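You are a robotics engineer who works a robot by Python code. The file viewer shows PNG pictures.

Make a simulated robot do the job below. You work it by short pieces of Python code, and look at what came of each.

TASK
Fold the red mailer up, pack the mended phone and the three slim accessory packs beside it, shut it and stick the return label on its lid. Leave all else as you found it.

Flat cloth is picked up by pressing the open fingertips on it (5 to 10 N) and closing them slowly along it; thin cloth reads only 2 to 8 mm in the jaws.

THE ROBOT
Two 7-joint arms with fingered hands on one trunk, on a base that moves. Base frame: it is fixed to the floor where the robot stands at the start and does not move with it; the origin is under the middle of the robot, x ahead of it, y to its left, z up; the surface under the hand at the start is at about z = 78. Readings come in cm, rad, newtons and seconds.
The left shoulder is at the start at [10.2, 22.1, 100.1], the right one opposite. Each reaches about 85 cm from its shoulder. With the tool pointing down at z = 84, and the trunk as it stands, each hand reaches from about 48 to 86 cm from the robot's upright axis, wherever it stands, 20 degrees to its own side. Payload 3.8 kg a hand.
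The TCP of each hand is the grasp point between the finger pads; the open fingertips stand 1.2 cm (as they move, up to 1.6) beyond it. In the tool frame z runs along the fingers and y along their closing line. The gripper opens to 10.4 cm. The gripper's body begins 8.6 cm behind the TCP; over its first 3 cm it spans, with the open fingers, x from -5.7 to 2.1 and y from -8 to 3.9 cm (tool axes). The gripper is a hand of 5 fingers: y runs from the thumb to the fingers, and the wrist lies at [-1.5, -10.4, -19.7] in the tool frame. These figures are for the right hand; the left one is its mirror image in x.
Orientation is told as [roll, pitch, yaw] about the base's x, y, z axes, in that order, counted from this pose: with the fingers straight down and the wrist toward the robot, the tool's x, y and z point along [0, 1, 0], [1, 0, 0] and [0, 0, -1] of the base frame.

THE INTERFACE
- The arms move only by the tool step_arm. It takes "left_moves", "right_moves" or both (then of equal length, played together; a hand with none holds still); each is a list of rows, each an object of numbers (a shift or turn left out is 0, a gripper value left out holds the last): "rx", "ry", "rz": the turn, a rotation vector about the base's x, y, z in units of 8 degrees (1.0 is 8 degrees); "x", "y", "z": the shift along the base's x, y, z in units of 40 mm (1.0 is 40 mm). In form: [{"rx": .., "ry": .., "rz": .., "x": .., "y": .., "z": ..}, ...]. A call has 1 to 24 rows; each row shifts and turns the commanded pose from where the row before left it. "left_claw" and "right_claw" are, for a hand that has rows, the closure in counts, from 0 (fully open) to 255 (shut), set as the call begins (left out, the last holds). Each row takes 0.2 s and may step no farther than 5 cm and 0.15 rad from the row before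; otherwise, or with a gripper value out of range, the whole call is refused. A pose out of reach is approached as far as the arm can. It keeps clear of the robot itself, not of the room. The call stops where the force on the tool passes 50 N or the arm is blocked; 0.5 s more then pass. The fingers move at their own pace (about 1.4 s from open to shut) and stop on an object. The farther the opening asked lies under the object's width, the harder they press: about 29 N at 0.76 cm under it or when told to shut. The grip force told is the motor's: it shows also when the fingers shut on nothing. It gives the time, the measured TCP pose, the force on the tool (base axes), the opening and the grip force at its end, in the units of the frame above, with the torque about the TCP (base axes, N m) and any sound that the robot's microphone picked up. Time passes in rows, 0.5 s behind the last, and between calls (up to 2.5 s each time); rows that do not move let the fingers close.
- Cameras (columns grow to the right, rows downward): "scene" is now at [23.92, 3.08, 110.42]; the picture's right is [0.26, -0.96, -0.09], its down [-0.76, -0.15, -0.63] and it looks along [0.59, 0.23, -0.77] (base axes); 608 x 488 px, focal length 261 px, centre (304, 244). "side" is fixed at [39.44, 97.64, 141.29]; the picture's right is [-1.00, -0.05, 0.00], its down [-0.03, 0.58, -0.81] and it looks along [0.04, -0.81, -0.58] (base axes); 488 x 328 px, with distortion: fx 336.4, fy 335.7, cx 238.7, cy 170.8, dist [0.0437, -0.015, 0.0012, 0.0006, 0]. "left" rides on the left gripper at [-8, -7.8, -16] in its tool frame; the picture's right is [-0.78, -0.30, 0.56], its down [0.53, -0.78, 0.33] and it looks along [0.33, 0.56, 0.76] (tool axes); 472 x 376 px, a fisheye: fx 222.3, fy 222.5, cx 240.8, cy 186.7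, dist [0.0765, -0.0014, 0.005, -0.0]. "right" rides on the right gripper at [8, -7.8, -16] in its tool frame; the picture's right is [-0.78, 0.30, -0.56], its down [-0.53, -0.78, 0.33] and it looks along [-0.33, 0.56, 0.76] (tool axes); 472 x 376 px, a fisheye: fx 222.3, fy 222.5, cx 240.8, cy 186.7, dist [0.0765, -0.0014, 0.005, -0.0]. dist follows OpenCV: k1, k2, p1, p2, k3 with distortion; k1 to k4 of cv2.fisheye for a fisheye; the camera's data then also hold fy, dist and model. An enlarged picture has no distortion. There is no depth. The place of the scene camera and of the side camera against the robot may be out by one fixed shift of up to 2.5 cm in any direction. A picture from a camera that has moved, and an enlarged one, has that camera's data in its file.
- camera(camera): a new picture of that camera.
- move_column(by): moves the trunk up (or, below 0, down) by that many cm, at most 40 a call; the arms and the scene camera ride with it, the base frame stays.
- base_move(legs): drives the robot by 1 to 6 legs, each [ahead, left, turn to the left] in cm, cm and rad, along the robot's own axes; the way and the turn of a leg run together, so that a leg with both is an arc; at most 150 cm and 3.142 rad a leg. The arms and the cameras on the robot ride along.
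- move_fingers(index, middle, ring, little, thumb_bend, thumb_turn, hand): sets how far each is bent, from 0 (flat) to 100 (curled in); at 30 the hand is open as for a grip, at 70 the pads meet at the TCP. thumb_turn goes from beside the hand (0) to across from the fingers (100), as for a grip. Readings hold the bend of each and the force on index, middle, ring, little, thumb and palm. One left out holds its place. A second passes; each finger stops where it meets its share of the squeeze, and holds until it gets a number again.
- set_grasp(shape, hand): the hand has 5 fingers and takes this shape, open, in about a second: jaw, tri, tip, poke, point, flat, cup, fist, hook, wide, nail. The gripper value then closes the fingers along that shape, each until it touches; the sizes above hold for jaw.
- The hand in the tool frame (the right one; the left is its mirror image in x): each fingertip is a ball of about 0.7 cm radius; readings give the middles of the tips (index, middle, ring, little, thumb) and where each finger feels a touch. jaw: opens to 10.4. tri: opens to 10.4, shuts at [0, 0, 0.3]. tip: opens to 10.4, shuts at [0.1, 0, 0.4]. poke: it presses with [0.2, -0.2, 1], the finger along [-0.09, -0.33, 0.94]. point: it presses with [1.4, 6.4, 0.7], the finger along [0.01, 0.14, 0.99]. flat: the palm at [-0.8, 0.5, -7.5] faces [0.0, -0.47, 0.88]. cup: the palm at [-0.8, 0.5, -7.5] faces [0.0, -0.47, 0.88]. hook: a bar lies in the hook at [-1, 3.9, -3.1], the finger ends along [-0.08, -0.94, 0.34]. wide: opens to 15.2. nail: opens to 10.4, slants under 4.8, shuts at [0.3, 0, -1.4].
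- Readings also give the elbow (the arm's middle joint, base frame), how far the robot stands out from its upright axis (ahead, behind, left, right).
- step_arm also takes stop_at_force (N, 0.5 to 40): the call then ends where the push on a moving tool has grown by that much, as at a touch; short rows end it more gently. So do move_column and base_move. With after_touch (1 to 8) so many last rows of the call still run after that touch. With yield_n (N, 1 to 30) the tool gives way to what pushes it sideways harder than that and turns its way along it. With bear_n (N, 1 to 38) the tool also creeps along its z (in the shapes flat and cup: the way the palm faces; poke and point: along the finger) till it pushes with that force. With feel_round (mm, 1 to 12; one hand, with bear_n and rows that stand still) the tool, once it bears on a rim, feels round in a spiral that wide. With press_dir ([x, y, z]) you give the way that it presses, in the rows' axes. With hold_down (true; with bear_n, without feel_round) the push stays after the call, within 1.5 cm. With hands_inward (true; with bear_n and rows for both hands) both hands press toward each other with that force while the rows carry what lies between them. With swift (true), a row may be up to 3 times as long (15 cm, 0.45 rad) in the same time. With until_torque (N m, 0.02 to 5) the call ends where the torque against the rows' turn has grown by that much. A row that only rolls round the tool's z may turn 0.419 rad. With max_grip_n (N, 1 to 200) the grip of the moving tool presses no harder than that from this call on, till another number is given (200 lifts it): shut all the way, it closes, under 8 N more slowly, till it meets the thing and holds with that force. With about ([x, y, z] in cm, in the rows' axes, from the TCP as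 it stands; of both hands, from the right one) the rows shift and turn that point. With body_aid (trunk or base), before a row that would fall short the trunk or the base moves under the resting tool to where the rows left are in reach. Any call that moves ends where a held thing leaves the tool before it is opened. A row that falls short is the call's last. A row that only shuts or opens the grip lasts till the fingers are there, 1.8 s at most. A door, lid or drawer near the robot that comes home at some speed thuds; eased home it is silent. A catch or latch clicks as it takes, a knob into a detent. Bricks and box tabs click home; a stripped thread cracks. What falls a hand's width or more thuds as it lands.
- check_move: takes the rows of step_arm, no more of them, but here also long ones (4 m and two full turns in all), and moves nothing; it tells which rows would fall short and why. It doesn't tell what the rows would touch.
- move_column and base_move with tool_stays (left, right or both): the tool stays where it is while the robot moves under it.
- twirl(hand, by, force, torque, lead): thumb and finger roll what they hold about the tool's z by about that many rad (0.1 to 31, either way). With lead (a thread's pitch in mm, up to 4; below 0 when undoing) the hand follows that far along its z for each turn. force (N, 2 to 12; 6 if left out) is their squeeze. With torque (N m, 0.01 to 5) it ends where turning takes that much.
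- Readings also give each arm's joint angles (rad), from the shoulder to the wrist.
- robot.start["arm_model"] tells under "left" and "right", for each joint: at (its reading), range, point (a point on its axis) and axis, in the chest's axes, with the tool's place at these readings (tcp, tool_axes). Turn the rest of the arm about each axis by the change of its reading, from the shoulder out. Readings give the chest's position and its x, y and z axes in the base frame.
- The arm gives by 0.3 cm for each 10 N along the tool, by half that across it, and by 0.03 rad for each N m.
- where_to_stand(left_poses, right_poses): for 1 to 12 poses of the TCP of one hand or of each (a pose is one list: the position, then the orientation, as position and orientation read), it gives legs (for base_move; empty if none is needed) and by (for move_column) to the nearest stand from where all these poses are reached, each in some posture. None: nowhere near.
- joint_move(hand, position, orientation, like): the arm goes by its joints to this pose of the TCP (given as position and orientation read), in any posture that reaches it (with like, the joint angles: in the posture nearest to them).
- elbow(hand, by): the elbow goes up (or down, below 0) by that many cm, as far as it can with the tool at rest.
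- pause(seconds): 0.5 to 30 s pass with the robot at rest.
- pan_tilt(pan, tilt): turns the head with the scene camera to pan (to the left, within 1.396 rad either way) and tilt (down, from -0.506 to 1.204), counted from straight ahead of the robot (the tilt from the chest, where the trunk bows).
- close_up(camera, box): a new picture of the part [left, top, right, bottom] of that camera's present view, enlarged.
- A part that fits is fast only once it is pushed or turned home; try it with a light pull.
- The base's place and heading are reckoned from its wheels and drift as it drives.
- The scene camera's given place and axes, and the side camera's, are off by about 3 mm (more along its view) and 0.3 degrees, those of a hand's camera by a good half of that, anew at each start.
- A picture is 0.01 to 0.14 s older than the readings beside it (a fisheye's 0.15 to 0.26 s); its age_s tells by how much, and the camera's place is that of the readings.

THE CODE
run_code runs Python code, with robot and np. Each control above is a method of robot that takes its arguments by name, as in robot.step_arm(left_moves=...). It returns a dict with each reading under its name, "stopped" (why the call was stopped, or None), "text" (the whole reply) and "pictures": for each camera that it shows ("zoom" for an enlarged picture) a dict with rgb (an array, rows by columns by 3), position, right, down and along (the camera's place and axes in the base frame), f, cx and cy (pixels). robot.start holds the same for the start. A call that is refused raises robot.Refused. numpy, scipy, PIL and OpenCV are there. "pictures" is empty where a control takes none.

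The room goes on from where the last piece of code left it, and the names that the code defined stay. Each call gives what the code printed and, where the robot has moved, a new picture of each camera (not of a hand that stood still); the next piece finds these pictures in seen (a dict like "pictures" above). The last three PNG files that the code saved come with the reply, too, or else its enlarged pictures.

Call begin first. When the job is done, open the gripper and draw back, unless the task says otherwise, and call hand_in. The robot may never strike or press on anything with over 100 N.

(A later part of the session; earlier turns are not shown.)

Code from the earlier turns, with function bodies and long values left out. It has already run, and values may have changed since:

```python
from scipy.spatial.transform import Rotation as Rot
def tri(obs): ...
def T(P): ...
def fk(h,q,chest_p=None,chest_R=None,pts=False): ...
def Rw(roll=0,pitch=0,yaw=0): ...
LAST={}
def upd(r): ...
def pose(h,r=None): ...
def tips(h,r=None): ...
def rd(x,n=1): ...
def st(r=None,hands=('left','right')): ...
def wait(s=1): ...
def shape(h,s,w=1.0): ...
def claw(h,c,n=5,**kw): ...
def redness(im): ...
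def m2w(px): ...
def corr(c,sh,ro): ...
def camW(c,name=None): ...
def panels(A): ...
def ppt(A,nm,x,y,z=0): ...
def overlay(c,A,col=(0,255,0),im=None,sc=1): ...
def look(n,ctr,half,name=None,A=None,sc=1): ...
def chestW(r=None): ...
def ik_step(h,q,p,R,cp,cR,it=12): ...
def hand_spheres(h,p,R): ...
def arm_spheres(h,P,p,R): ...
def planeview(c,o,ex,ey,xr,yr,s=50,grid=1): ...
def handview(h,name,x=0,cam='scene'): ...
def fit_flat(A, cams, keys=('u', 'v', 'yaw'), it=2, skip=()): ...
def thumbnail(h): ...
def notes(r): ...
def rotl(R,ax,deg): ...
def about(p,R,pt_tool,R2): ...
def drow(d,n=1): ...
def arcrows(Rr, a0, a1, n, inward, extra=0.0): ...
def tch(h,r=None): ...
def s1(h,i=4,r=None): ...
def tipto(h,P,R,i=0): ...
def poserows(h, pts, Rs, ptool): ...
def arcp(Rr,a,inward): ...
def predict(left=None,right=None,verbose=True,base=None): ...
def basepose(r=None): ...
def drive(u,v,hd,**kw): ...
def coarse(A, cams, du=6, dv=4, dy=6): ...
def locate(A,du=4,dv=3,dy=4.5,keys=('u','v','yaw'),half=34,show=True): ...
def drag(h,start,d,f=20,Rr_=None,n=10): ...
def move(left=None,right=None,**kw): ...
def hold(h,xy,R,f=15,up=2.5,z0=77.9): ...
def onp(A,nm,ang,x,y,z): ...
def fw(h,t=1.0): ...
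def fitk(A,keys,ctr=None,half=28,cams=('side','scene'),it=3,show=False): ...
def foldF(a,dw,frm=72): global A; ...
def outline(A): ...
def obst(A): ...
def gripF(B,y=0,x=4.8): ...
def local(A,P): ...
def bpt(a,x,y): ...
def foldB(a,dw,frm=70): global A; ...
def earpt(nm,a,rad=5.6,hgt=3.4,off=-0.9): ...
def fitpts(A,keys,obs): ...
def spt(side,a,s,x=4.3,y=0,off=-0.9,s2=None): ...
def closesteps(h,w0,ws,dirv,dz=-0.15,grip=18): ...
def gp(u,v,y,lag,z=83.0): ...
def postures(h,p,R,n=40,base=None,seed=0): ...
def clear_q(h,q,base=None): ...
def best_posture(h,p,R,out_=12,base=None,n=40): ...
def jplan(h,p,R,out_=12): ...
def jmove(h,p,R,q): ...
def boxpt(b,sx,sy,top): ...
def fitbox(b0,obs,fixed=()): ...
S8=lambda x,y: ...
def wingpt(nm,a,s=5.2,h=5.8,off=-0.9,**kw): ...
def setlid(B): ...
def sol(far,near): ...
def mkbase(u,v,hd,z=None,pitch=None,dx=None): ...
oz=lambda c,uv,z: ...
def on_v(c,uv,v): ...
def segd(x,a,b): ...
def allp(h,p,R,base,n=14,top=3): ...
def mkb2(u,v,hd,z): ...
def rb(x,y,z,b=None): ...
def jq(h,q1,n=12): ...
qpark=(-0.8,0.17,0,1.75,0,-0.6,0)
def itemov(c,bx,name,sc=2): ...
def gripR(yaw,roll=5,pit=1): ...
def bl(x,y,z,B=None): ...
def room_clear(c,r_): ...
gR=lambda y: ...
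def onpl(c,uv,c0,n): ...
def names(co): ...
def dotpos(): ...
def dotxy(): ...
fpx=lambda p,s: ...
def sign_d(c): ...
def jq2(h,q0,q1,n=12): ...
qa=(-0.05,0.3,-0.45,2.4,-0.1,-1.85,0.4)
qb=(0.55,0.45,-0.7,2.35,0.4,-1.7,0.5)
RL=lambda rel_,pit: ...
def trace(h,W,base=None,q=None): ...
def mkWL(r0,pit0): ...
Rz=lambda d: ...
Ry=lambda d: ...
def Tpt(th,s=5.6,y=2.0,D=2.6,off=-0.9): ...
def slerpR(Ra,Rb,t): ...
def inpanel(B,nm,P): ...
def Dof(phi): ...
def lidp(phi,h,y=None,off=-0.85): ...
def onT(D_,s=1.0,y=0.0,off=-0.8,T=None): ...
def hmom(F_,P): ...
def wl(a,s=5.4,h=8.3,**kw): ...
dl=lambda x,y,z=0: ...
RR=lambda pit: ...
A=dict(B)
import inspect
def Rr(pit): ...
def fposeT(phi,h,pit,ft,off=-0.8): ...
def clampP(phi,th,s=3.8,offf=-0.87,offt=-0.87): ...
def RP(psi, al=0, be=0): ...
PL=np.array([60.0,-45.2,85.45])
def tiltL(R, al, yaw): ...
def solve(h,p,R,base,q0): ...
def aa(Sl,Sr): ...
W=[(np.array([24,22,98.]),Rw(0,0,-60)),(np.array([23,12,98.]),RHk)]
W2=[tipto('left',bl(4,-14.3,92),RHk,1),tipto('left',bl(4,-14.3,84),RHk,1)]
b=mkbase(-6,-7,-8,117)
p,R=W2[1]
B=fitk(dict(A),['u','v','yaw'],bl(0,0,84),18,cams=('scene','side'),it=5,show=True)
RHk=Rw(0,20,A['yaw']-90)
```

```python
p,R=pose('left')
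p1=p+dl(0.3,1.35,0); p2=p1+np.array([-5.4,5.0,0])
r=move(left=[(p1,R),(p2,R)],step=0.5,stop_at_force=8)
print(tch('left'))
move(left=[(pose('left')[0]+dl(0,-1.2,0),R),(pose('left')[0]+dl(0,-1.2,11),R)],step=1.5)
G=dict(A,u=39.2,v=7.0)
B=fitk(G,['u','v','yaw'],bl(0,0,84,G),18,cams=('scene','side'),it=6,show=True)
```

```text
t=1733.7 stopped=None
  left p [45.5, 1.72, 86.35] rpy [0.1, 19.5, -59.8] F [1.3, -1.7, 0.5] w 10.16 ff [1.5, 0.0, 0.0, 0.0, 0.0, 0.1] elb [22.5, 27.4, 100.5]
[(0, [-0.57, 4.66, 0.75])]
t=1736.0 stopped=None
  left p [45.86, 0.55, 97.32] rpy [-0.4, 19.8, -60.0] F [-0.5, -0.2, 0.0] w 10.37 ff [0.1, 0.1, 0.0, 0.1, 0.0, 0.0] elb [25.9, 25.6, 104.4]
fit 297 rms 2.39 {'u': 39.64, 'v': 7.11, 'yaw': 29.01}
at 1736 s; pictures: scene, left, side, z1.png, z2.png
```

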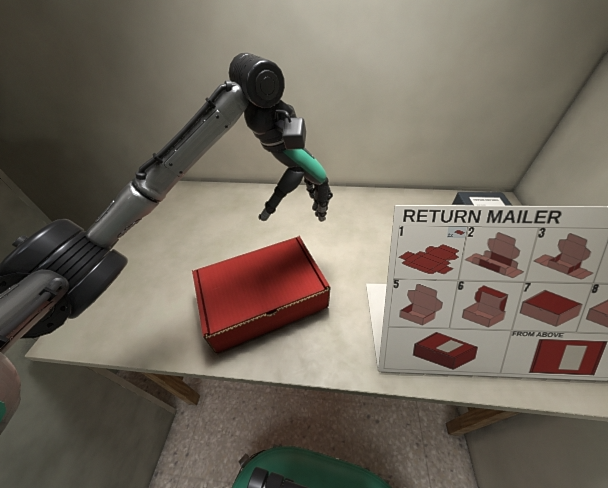

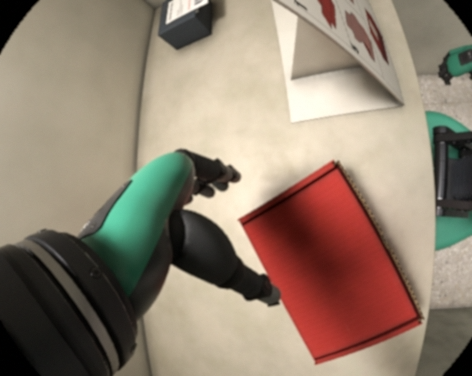

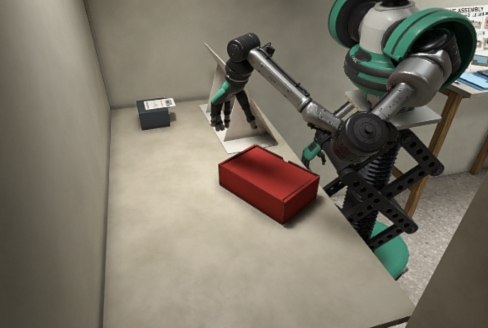

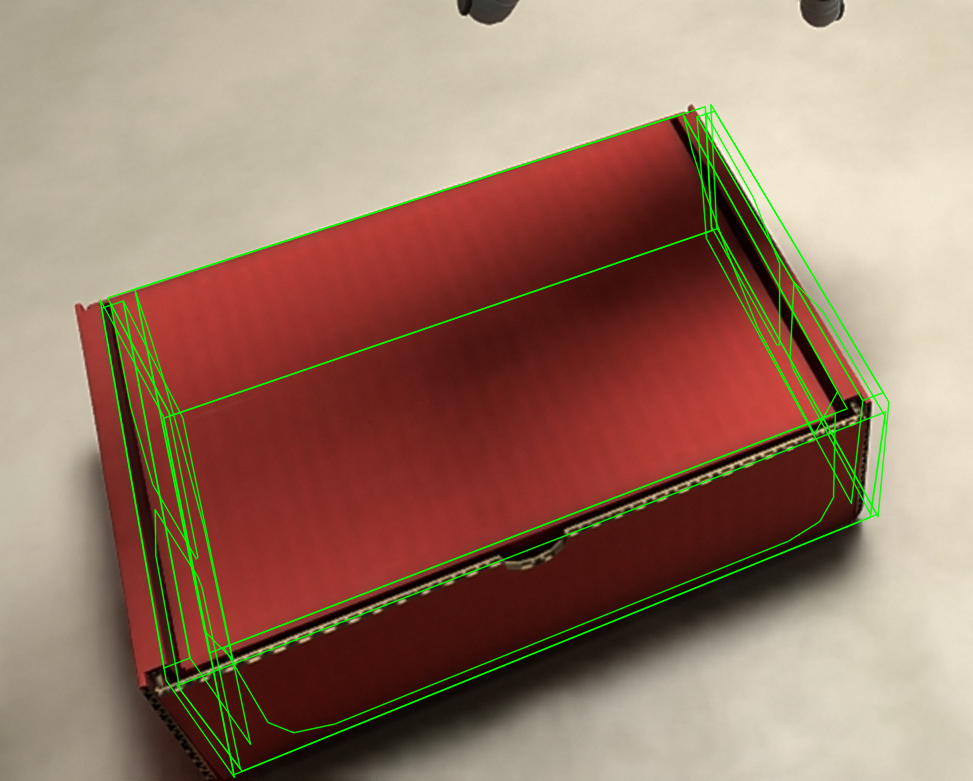

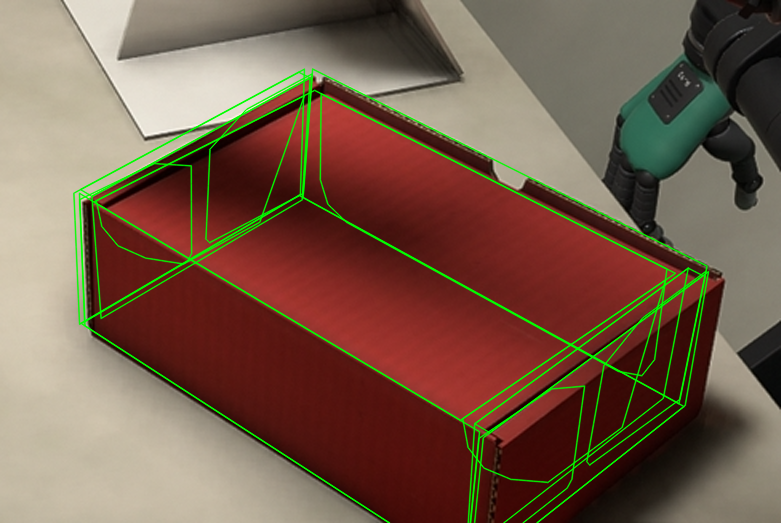

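```python
G=dict(A,u=39.25,v=7.8,yaw=29)
B=fitk(G,['u','v','yaw'],bl(0,0,84,G),18,cams=('scene','side'),it=4,show=True); A.update(B); setlid(A)
shape('left','tip',2.5)
print(LAST['left_fingertips'])
def sim(h,q,p,R,W,base,n=6,pr=True):
    for p1,R1 in W:
        p1=np.asarray(p1,float); w=Rot.from_matrix(R1@R.T).as_rotvec(); mn={}; em=0
        for k in range(1,n+1):
            q,e,P=ik_step(h,q,p+(p1-p)*k/n,Rot.from_rotvec(w*k/n).as_matrix()@R,*base); em=max(em,e)
            for kk,v in clear_q(h,q,base)[0].items(): mn[kk]=min(mn.get(kk,99),v)
        p,R=p1,R1
        if pr: print(rd(p),'e%.2f'%em,'elb',rd(P[3],0),'wr',rd(P[5],0),rd(q,1),{k:round(float(v),1) for k,v in mn.items() if v<8})
    return q,p,R
for b in [(-1.3,-16.5,-30,112),(-1.3,-16.5,-30,108),(-1.3,-12,-35,110)]:
    base=mkbase(*b); print(b)
    for q0 in ([1.5,0.7,-1.7,1.5,-2.0,0.4,0.2],):
        q,e,P,mn,S=solve('left',PL,RP(-72),base,q0); print(rd(q,2),rd(P[3]))
        sim('left',q,PL,RP(-72),[(PL,RP(-72)),(PL+[0,0,8],RP(-72)),(PL+[-1,12,10],RP(-70)),(PL+[0,25,12],RP(-55)),(PL+[0,38,12],RP(-40))],base)
```

```text
fit 329 rms 1.87 {'u': 39.3, 'v': 7.77, 'yaw': 29.69}
[[-0.06, 5.59, 0.25], [0.93, -0.37, -4.71], [2.4, -0.75, -5.48], [3.66, -0.87, -6.09], [0.04, -5.93, 0.19]]
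(-1.3, -16.5, -30, 112)
[1.5, 0.74, -1.66, 1.55, -2.0, 0.4, 0.28] [43.3, 3.4, 105.0]
[60.0, -45.2, 85.4] e0.00 elb [43.0, 3.0, 105.0] wr [52.0, -27.0, 96.0] [1.5, 0.7, -1.7, 1.5, -2.0, 0.4, 0.3] {'table': 3.7, 'sign': 3.9, 'prn': 1.3}
[60.0, -45.2, 93.4] e0.00 elb [44.0, 5.0, 108.0] wr [52.0, -27.0, 104.0] [1.6, 0.8, -1.6, 1.6, -1.9, 0.5, 0.3] {'table': 5.0, 'sign': 2.8, 'prn': 1.3}
[59.0, -33.2, 95.4] e0.00 elb [40.0, 16.0, 110.0] wr [51.0, -15.0, 106.0] [1.7, 1.2, -1.6, 2.0, -1.8, 0.5, 0.2] {'sign': 3.4, 'prn': 6.4}
[60.0, -20.2, 97.4] e0.00 elb [32.0, 24.0, 111.0] wr [47.0, -5.0, 108.0] [1.7, 1.6, -1.6, 2.2, -1.9, 0.6, 0.4] {'sign': 4.3}
[60.0, -7.2, 97.4] e0.00 elb [22.0, 28.0, 112.0] wr [44.0, 4.0, 108.0] [1.7, 2.0, -1.6, 2.3, -2.0, 0.6, 0.4] {'sign': 7.7}
(-1.3, -16.5, -30, 108)
[1.59, 0.81, -1.61, 1.68, -2.02, 0.49, 0.34] [44.7, 4.5, 102.1]
[60.0, -45.2, 85.4] e0.00 elb [45.0, 4.0, 102.0] wr [52.0, -27.0, 96.0] [1.6, 0.8, -1.6, 1.7, -2.0, 0.5, 0.3] {'table': 3.7, 'sign': 5.1, 'prn': 1.3}
[60.0, -45.2, 93.4] e0.00 elb [45.0, 5.0, 105.0] wr [52.0, -27.0, 104.0] [1.7, 0.8, -1.6, 1.7, -1.9, 0.6, 0.3] {'table': 5.0, 'sign': 3.4, 'prn': 1.3}
[59.0, -33.2, 95.4] e0.00 elb [40.0, 16.0, 106.0] wr [51.0, -15.0, 106.0] [1.7, 1.2, -1.5, 2.1, -1.7, 0.6, 0.2] {'sign': 3.6, 'prn': 6.4}
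[60.0, -20.2, 97.4] e0.00 elb [32.0, 24.0, 107.0] wr [47.0, -5.0, 108.0] [1.8, 1.6, -1.5, 2.3, -1.8, 0.7, 0.3] {'sign': 4.3}
[60.0, -7.2, 97.4] e0.00 elb [21.0, 28.0, 108.0] wr [44.0, 4.0, 108.0] [1.8, 2.0, -1.5, 2.4, -1.8, 0.7, 0.3] {'sign': 7.7}
(-1.3, -12, -35, 110)
[1.53, 0.77, -1.61, 1.58, -2.1, 0.47, 0.42] [45.6, 4.4, 103.3]
[60.0, -45.2, 85.4] e0.00 elb [46.0, 4.0, 103.0] wr [52.0, -27.0, 96.0] [1.5, 0.8, -1.6, 1.6, -2.1, 0.5, 0.4] {'table': 3.7, 'sign': 5.2, 'prn': 1.3}
[60.0, -45.2, 93.4] e0.00 elb [46.0, 5.0, 107.0] wr [52.0, -27.0, 104.0] [1.7, 0.8, -1.6, 1.7, -1.9, 0.6, 0.4] {'table': 5.0, 'sign': 3.9, 'prn': 1.3}
[59.0, -33.2, 95.4] e0.00 elb [42.0, 17.0, 108.0] wr [51.0, -15.0, 106.0] [1.7, 1.2, -1.6, 2.0, -1.9, 0.6, 0.3] {'sign': 4.1, 'prn': 6.4}
[60.0, -20.2, 97.4] e0.00 elb [35.0, 25.0, 109.0] wr [47.0, -5.0, 108.0] [1.7, 1.6, -1.5, 2.3, -2.0, 0.7, 0.5] {'sign': 4.3}
[60.0, -7.2, 97.4] e0.00 elb [24.0, 31.0, 110.0] wr [44.0, 4.0, 108.0] [1.7, 2.0, -1.5, 2.4, -2.0, 0.6, 0.5] {'sign': 7.7}
at 1739 s; pictures: scene, side, z1.png, z2.png
```

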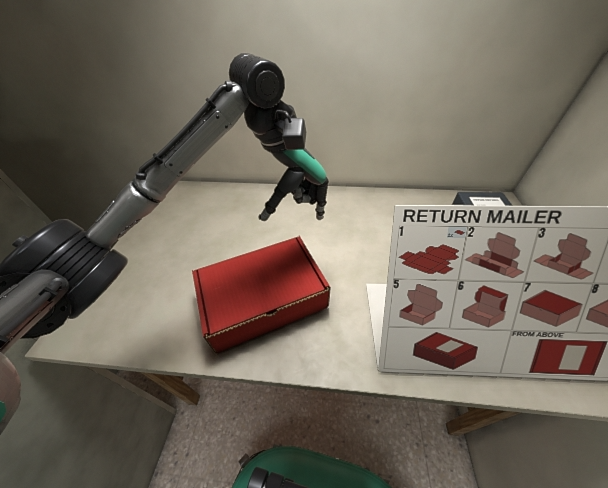

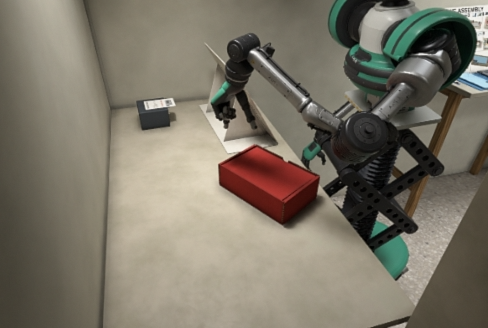

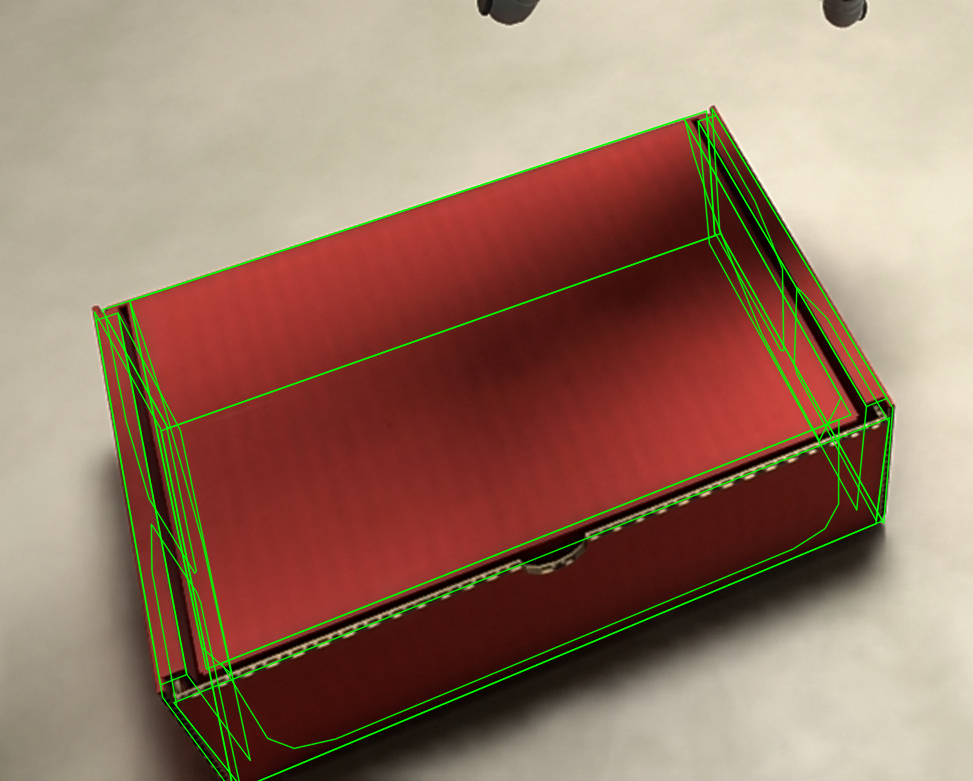

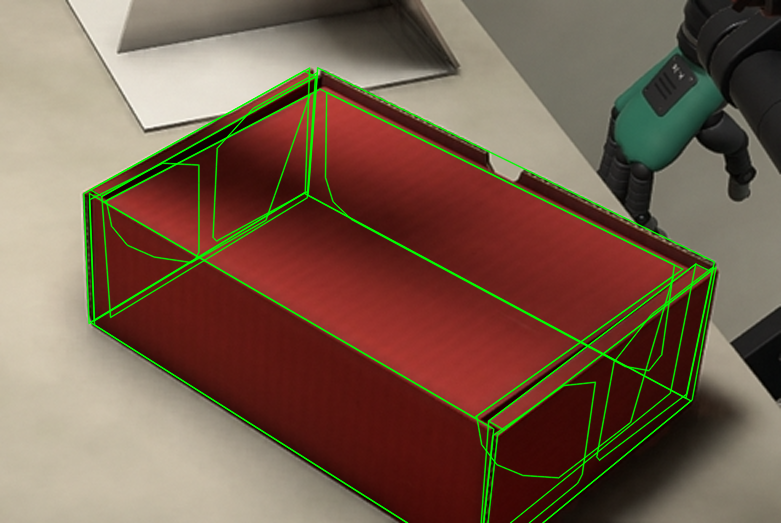

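```python
qc=np.array(LAST['left_joint angles']); print(qc)
base=chestW()
P0=np.array([56,2,100.]); R0p=RP(-42)
qt,e,P,mn,S=solve('left',P0,R0p,base,[1.4,0.9,-1.5,1.8,-1.9,0.6,0.3]); print(rd(qt,2),e,rd(P[3]),rd(P[5]),{k:round(float(v),1) for k,v in mn.items()})
q1=np.r_[(qc[:4]+qt[:4])/2,qc[4],-0.7,qc[6]]
q2=np.r_[(qc[:4]+qt[:4])/2,-0.4,-0.25,0.0]
q3=np.r_[(qc[:4]+3*qt[:4])/4,-1.6,0.3,0.2]
qs=[qc,q1,q2,q3,qt]
for a,b in zip(qs,qs[1:]):
    mn={}
    for t in np.linspace(0,1,9):
        m,pp,P=clear_q('left',a+(b-a)*t)
        for k,v in m.items(): mn[k]=min(mn.get(k,99),round(float(v),1))
    print(rd(pp),rd(P[3]),{k:v for k,v in mn.items() if v<15})
```

```text
[ 1.1    0.593 -0.698  1.717  1.145 -1.792 -0.11 ]
[1.44, 1.2, -1.47, 1.98, -1.98, 0.59, 0.34] 4.9912889718463725e-05 [18.2, 38.3, 113.6] [40.3, 14.1, 110.4] {'part': 7.2, 'wall': 32.0, 'table': 18.2, 'sign': 19.7, 'rwall': 65.9, 'prn': 46.5, 'lid': 10.3, 'tray': 19.2}
[55.0, -6.7, 102.4] [23.6, 32.5, 109.6] {'part': 13.0, 'sign': 11.3, 'lid': 14.0, 'tray': 13.0}
[61.6, -5.1, 120.3] [23.6, 32.5, 109.6] {'part': 13.0, 'sign': 12.5}
[55.9, -7.3, 110.7] [21.3, 35.6, 111.8] {'part': 9.9, 'sign': 10.8}
[56.0, 2.0, 100.0] [18.2, 38.3, 113.6] {'part': 7.2, 'sign': 11.1, 'lid': 10.3}
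at 1739 s; pictures: none, as the robot has not moved
```

```python
claw('left',190,5)
print(LAST['left_fingertips'])
for q in qs[1:]:
    p,R=jq('left',q); jmove('left',p,R,q)
print(LAST['left_fingertips'], LAST['left_gripper_width'])
```

```text
[[0.05, 2.01, 0.39], [0.93, -0.37, -4.71], [2.4, -0.75, -5.48], [3.65, -0.78, -6.09], [0.03, -2.07, 0.31]]
 min {'part': 13.0, 'wall': 27.7, 'table': 18.5, 'sign': 11.3, 'rwall': 54.4, 'prn': 39.3, 'lid': 14.0, 'tray': 13.0}
 path [[46.0, 1.0, 97.0], [49.0, -2.0, 98.0], [52.0, -4.0, 99.0], [54.0, -5.0, 100.0], [55.0, -7.0, 102.0]]  elb [[26.0, 26.0, 104.0], [26.0, 27.0, 106.0], [25.0, 29.0, 107.0], [24.0, 31.0, 108.0], [24.0, 32.0, 110.0]]
t=1743.7 stopped=None
  left p [54.94, -6.68, 102.44] rpy [19.4, -23.2, -65.8] F [-0.1, 0.6, -0.5] w 2.52 ff [0.0, 0.1, 0.1, 0.0, 0.0, 0.1] elb [23.9, 32.5, 109.7]
  q [1.279, 0.902, -1.091, 1.857, 1.138, -0.702, -0.096]
 min {'part': 13.0, 'wall': 26.0, 'table': 23.5, 'sign': 12.4, 'rwall': 54.4, 'prn': 40.3, 'lid': 18.3, 'tray': 21.0}
 path [[55.0, -7.0, 102.0], [60.0, -5.0, 106.0], [62.0, -4.0, 111.0], [63.0, -4.0, 116.0], [62.0, -5.0, 120.0]]  elb [[24.0, 33.0, 110.0], [24.0, 33.0, 110.0], [24.0, 33.0, 109.0], [24.0, 32.0, 109.0], [24.0, 32.0, 109.0]]
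t=1746.2 stopped=None
  left p [61.79, -5.14, 120.13] rpy [105.9, -2.8, -95.5] F [0.2, -0.3, 0.0] w 2.52 ff [0.0, 0.1, 0.0, 0.0, 0.0, 0.0] elb [23.9, 32.3, 109.7]
  q [1.288, 0.904, -1.103, 1.847, -0.435, -0.246, 0.045]
 min {'part': 9.9, 'wall': 28.5, 'table': 23.8, 'sign': 10.9, 'rwall': 54.2, 'prn': 41.4, 'lid': 18.1, 'tray': 21.3}
 path [[62.0, -5.0, 120.0], [60.0, -7.0, 120.0], [58.0, -8.0, 118.0], [56.0, -8.0, 114.0], [56.0, -7.0, 110.0]]  elb [[24.0, 33.0, 110.0], [23.0, 33.0, 110.0], [23.0, 34.0, 111.0], [22.0, 35.0, 111.0], [21.0, 36.0, 112.0]]
t=1748.1 stopped=None
  left p [56.25, -7.3, 110.39] rpy [138.7, 61.3, -90.9] F [0.6, -0.1, 0.3] w 2.52 ff [0.0, 0.0, 0.2, 0.0, 0.0, 0.0] elb [21.6, 35.9, 114.0]
  q [1.522, 1.065, -1.471, 1.913, -1.536, 0.223, 0.199]
 min {'part': 7.3, 'wall': 29.6, 'table': 18.0, 'sign': 11.2, 'rwall': 56.7, 'prn': 41.5, 'lid': 10.1, 'tray': 19.0}
 path [[56.0, -7.0, 110.0], [56.0, -6.0, 108.0], [56.0, -3.0, 105.0], [56.0, -1.0, 102.0], [56.0, 2.0, 100.0]]  elb [[22.0, 36.0, 114.0], [21.0, 36.0, 114.0], [20.0, 37.0, 114.0], [19.0, 38.0, 113.0], [18.0, 38.0, 113.0]]
t=1749.3 stopped=None
  left p [56.0, 2.05, 99.79] rpy [2.2, 90.0, 140.2] F [-0.4, -0.1, 0.0] w 2.52 ff [0.1, 0.1, 0.0, 0.0, 0.0, 0.1] elb [18.5, 38.2, 114.2]
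  q [1.491, 1.203, -1.531, 1.981, -1.979, 0.569, 0.358]
[[0.05, 2.01, 0.39], [0.93, -0.37, -4.71], [2.4, -0.75, -5.48], [3.65, -0.78, -6.09], [0.03, -2.07, 0.31]] 2.52
at 1749 s; pictures: scene, left, side
```

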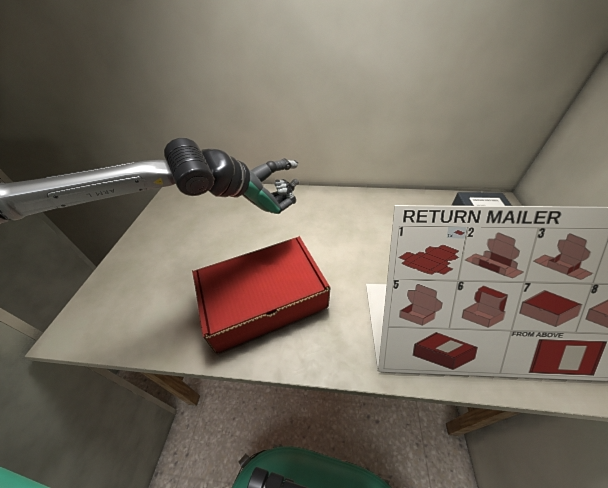

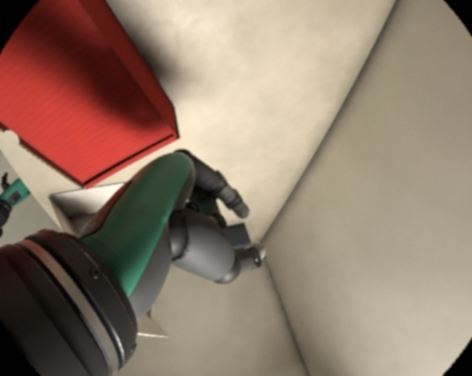

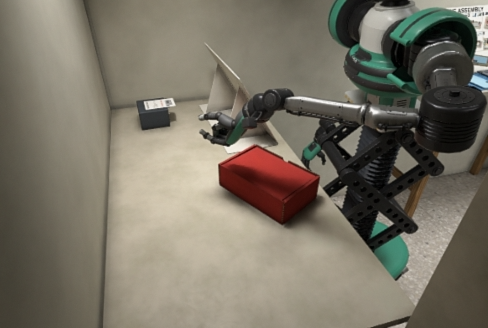

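```python
p,R=pose('left'); pf,Rf=fk('left',np.array(LAST['left_joint angles']),*chestW())
print(rd(p,2),rd(pf,2)); print(np.round(R,3)); print(np.round(Rf,3)); print(LAST['left_orientation'] if 'left_orientation' in LAST else list(LAST.keys()))
z=look('side',p+R@np.array([0,1,-5]),14,'z1.png',None,1.6)
z=look('scene',p+R@np.array([0,1,-5]),14,'z2.png',None,1.4)
r=move(left=(np.array([59,-6,99.]),RP(-55)),step=2)
print(LAST['left_joint angles'])
```

```text
[56.0, 2.05, 99.79] [55.99, 1.92, 99.72]
[[-0.669 -0.001  0.744]
 [-0.744  0.001 -0.669]
 [ 0.    -1.    -0.001]]
[[-0.667 -0.003  0.745]
 [-0.745  0.    -0.667]
 [ 0.002 -1.    -0.002]]
[0.038, 1.57, 2.779]
t=1750.6 stopped=None
  left p [59.18, -5.99, 98.91] rpy [40.6, 89.8, 165.6] F [0.7, 0.1, 0.0] w 2.52 ff [0.0, 0.1, 0.0, 0.0, 0.1, 0.1] elb [23.9, 33.0, 112.6]
[1.484, 0.935, -1.504, 1.695, -1.614, 0.564, -0.113]
at 1751 s; pictures: scene, left, side, z1.png, z2.png
```

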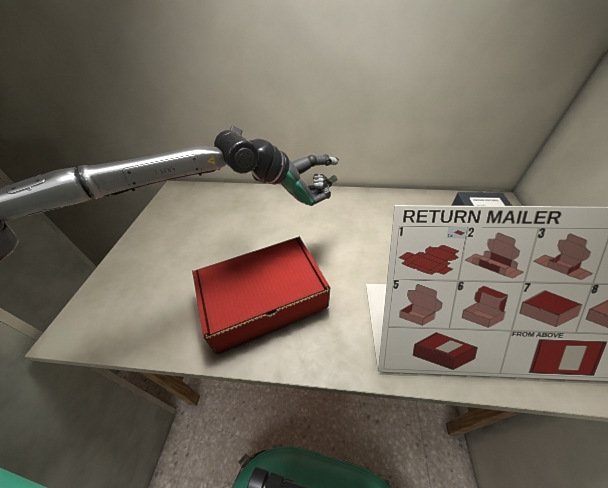

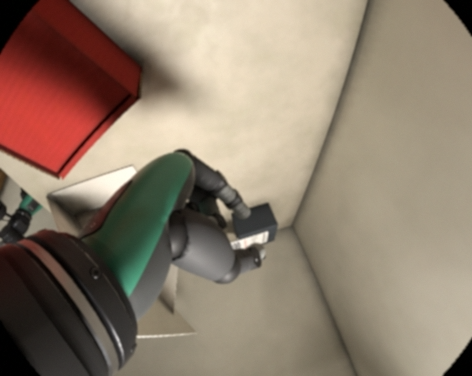

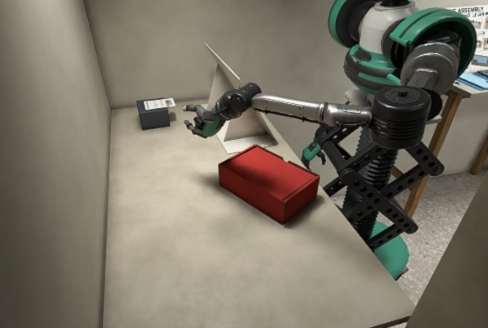

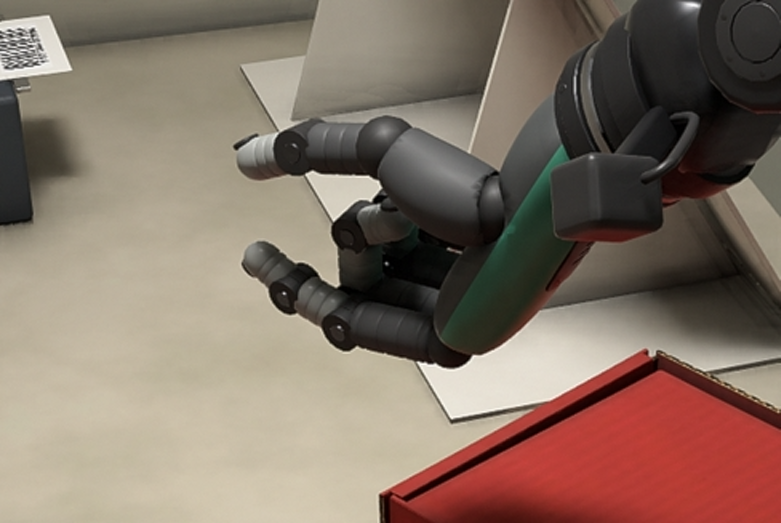

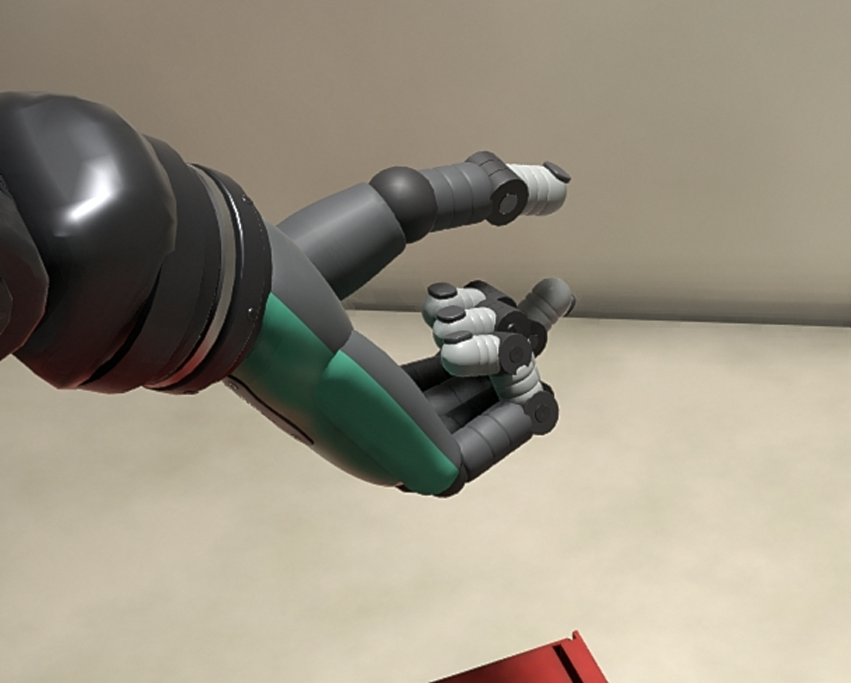

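```python
drive(-2,-14,-33,tool_stays='left')
print(LAST['left_joint angles'],LAST['stands out'])
r=upd(robot.move_column(by=-7,tool_stays='left')); notes(r); st(r); print(LAST['left_joint angles'],chestW()[0])
upd(robot.pan_tilt(pan=0.3,tilt=0.5))
W=[(PL+[-1,25,11],RP(-62)),(PL+[-2,14,6],RP(-72)),(PL+[-2,7,0.5],RP(-72)),(PL,RP(-72))]
p,R=pose('left'); sim('left',np.array(LAST['left_joint angles']),p,R,W,chestW());
```

```text
t=1756.5 stopped=None
  left p [59.21, -5.79, 98.93] rpy [122.1, 90.0, -112.9] F [-0.2, -0.2, 0.2] w 2.52 ff [0.0, 0.0, 0.0, 0.0, 0.0, 0.0] elb [22.8, 30.1, 118.8]
  right p [-10.7, -40.57, 50.1] rpy [-6.5, 24.1, -27.5] F [0.6, -0.2, 0.7] w 5.5 ff [0.0, 0.0, 0.0, 0.0, 0.1, 0.0] elb [-30.5, -28.3, 96.8]
base [-2.1, -13.8, -32.8]
[1.396, 1.951, -1.562, 2.18, -1.311, 0.389, -0.394] [48.5, 36.9, 56.0, 34.8]
t=1758.2 stopped=None
  left p [59.11, -5.78, 99.1] rpy [-94.7, 89.9, 30.3] F [0.1, -0.3, 0.1] w 2.52 ff [0.0, 0.0, 0.0, 0.0, 0.0, 0.1] elb [20.7, 29.7, 112.4]
  right p [-10.63, -40.61, 43.21] rpy [-6.5, 24.2, -27.6] F [0.3, -0.2, 0.0] w 5.5 ff [0.0, 0.0, 0.0, 0.0, 0.0, 0.0] elb [-29.8, -29.1, 91.0]
[1.529, 2.098, -1.372, 2.271, -1.183, 0.581, -0.386] [  0.70560281 -15.67364427 109.63      ]
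[59.0, -20.2, 96.4] e0.00 elb [32.0, 25.0, 110.0] wr [48.0, -3.0, 107.0] [1.4, 1.7, -1.2, 2.2, -1.7, 0.6, 0.1] {}
[58.0, -31.2, 91.4] e0.00 elb [39.0, 18.0, 105.0] wr [50.0, -13.0, 102.0] [1.3, 1.3, -1.3, 2.0, -1.8, 0.6, 0.1] {'sign': 4.9}
[58.0, -38.2, 86.0] e0.00 elb [42.0, 12.0, 101.0] wr [50.0, -20.0, 96.0] [1.3, 1.0, -1.3, 1.8, -2.1, 0.6, 0.3] {'table': 4.1, 'sign': 4.5, 'lid': 7.1, 'tray': 6.8}
[60.0, -45.2, 85.4] e0.00 elb [44.0, 5.0, 100.0] wr [52.0, -27.0, 96.0] [1.3, 0.8, -1.4, 1.6, -2.1, 0.6, 0.2] {'table': 3.7, 'sign': 4.5, 'prn': 1.3, 'lid': 5.9, 'tray': 5.5}
at 1759 s; pictures: scene, right, left, side
```

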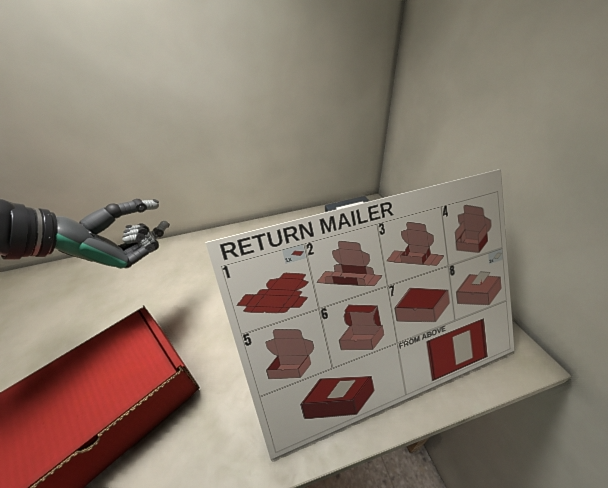

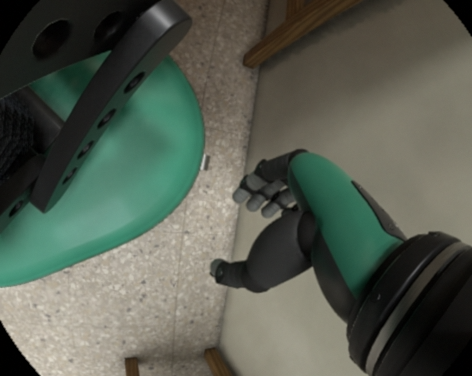

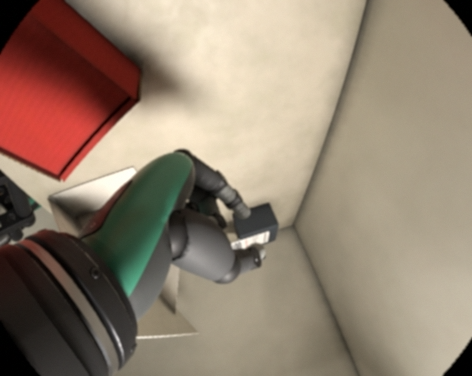

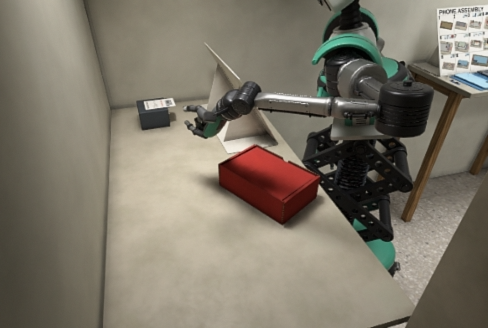

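```python
move(left=(PL+[-0.5,25,11],RP(-62)),step=2); print(LAST['left_joint angles'])
move(left=(PL+[0,15,8],RP(-74)),step=1.5); print(LAST['left_joint angles'])
wait(0.6)
c1=look('left',[64,-47,85.4],9,'z1.png',None,1.8)
cs1=look('side',[62,-42,85],14,'z2.png',None,1.8)
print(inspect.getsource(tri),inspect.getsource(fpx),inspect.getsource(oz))
```

```text
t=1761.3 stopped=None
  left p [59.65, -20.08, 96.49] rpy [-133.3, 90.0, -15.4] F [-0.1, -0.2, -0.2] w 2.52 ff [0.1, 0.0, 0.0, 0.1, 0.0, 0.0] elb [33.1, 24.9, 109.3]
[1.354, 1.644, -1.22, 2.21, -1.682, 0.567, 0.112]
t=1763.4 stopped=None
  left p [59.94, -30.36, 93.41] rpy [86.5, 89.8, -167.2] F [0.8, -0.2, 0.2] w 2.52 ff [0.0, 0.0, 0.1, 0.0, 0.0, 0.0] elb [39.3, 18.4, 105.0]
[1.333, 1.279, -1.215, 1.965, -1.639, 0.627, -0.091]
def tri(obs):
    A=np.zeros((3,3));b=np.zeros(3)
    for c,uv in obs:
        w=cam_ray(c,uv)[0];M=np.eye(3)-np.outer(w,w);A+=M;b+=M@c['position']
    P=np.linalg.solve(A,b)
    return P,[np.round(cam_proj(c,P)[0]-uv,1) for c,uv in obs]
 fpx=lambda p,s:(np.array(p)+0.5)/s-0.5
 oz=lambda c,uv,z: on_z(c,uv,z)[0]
at 1764 s; pictures: scene, left, side, z1.png, z2.png
```

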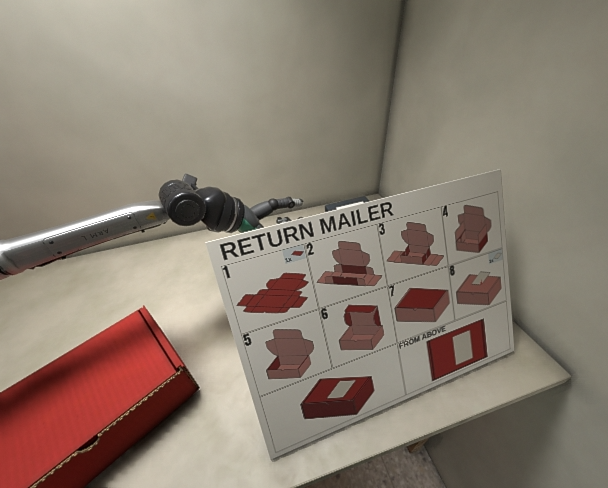

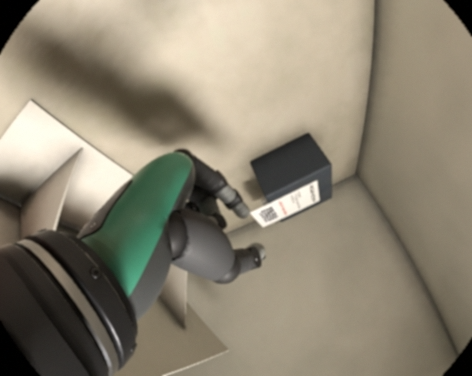

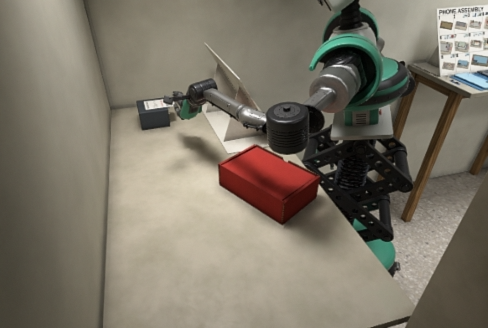

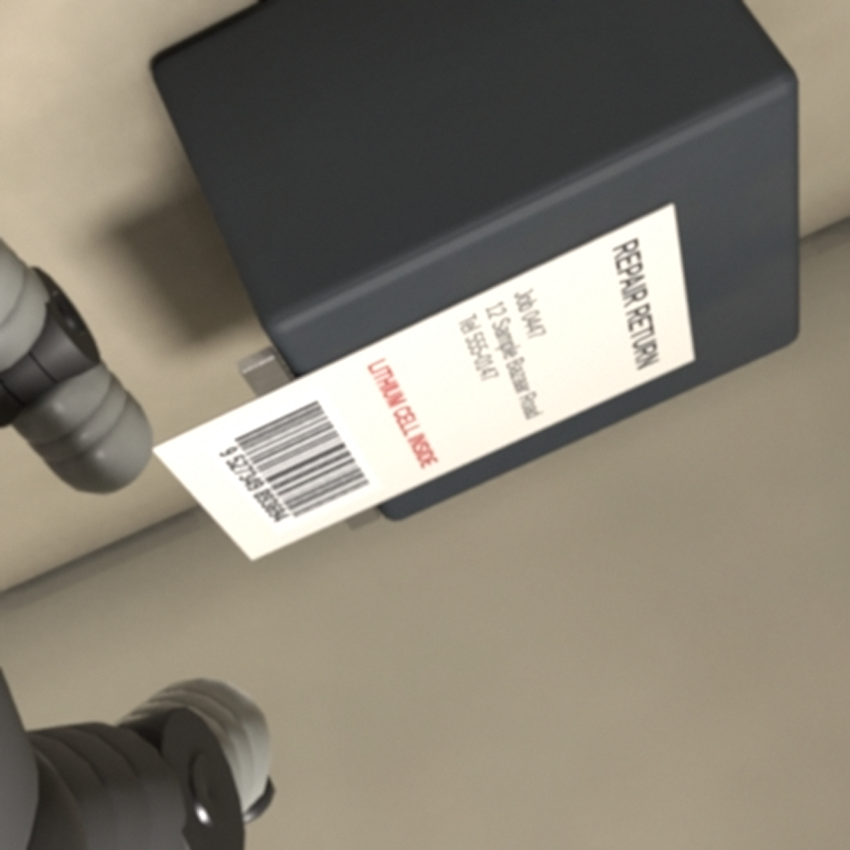

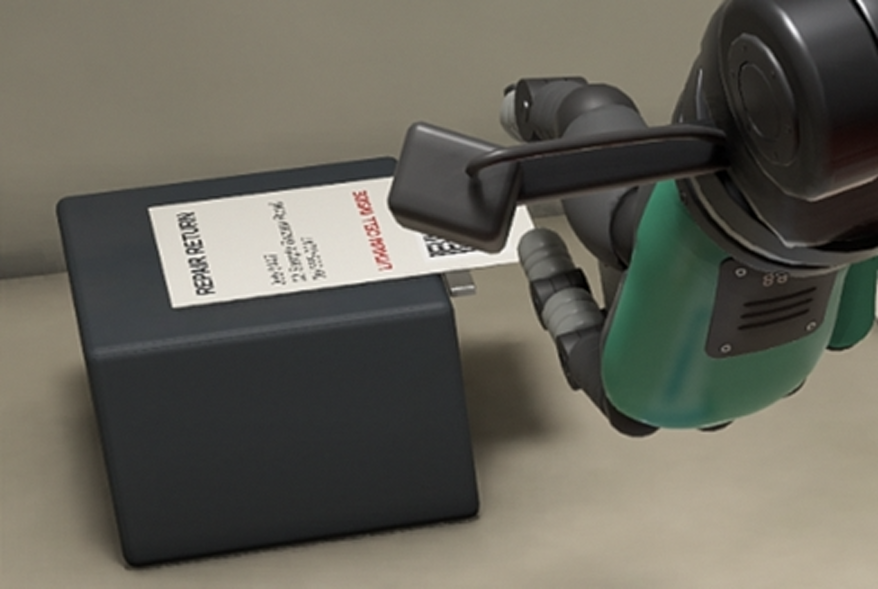

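```python
move(left=(PL+[5,11,9],RP(-80)),step=1.5); wait(0.6)
c2=look('left',[64,-47,85.4],9,'z1.png',None,1.8)
move(left=(PL+[-1.3,8,1.0],RP(-72)),step=1.5); wait(0.6); print(LAST['left_joint angles'])
c3=look('left',[63,-47,85.4],9,'z2.png',None,1.8)
cs1=look('side',[62,-42,85],14,'z3.png',None,1.8)
```

```text
t=1765.4 stopped=None
  left p [65.04, -34.03, 94.41] rpy [84.6, 89.8, -175.8] F [-0.8, -0.6, 0.8] w 2.52 ff [0.0, 0.1, 0.1, 0.1, 0.0, 0.0] elb [42.7, 12.9, 103.8]
t=1768.0 stopped=None
  left p [58.94, -37.54, 86.62] rpy [-134.4, 89.9, -26.4] F [-0.6, 0.3, -0.2] w 2.52 ff [0.0, 0.0, 0.0, 0.0, 0.0, 0.1] elb [42.4, 12.4, 101.0]
[1.311, 1.035, -1.339, 1.852, -2.025, 0.548, 0.215]
at 1769 s; pictures: scene, left, side, z1.png, z2.png, z3.png
```

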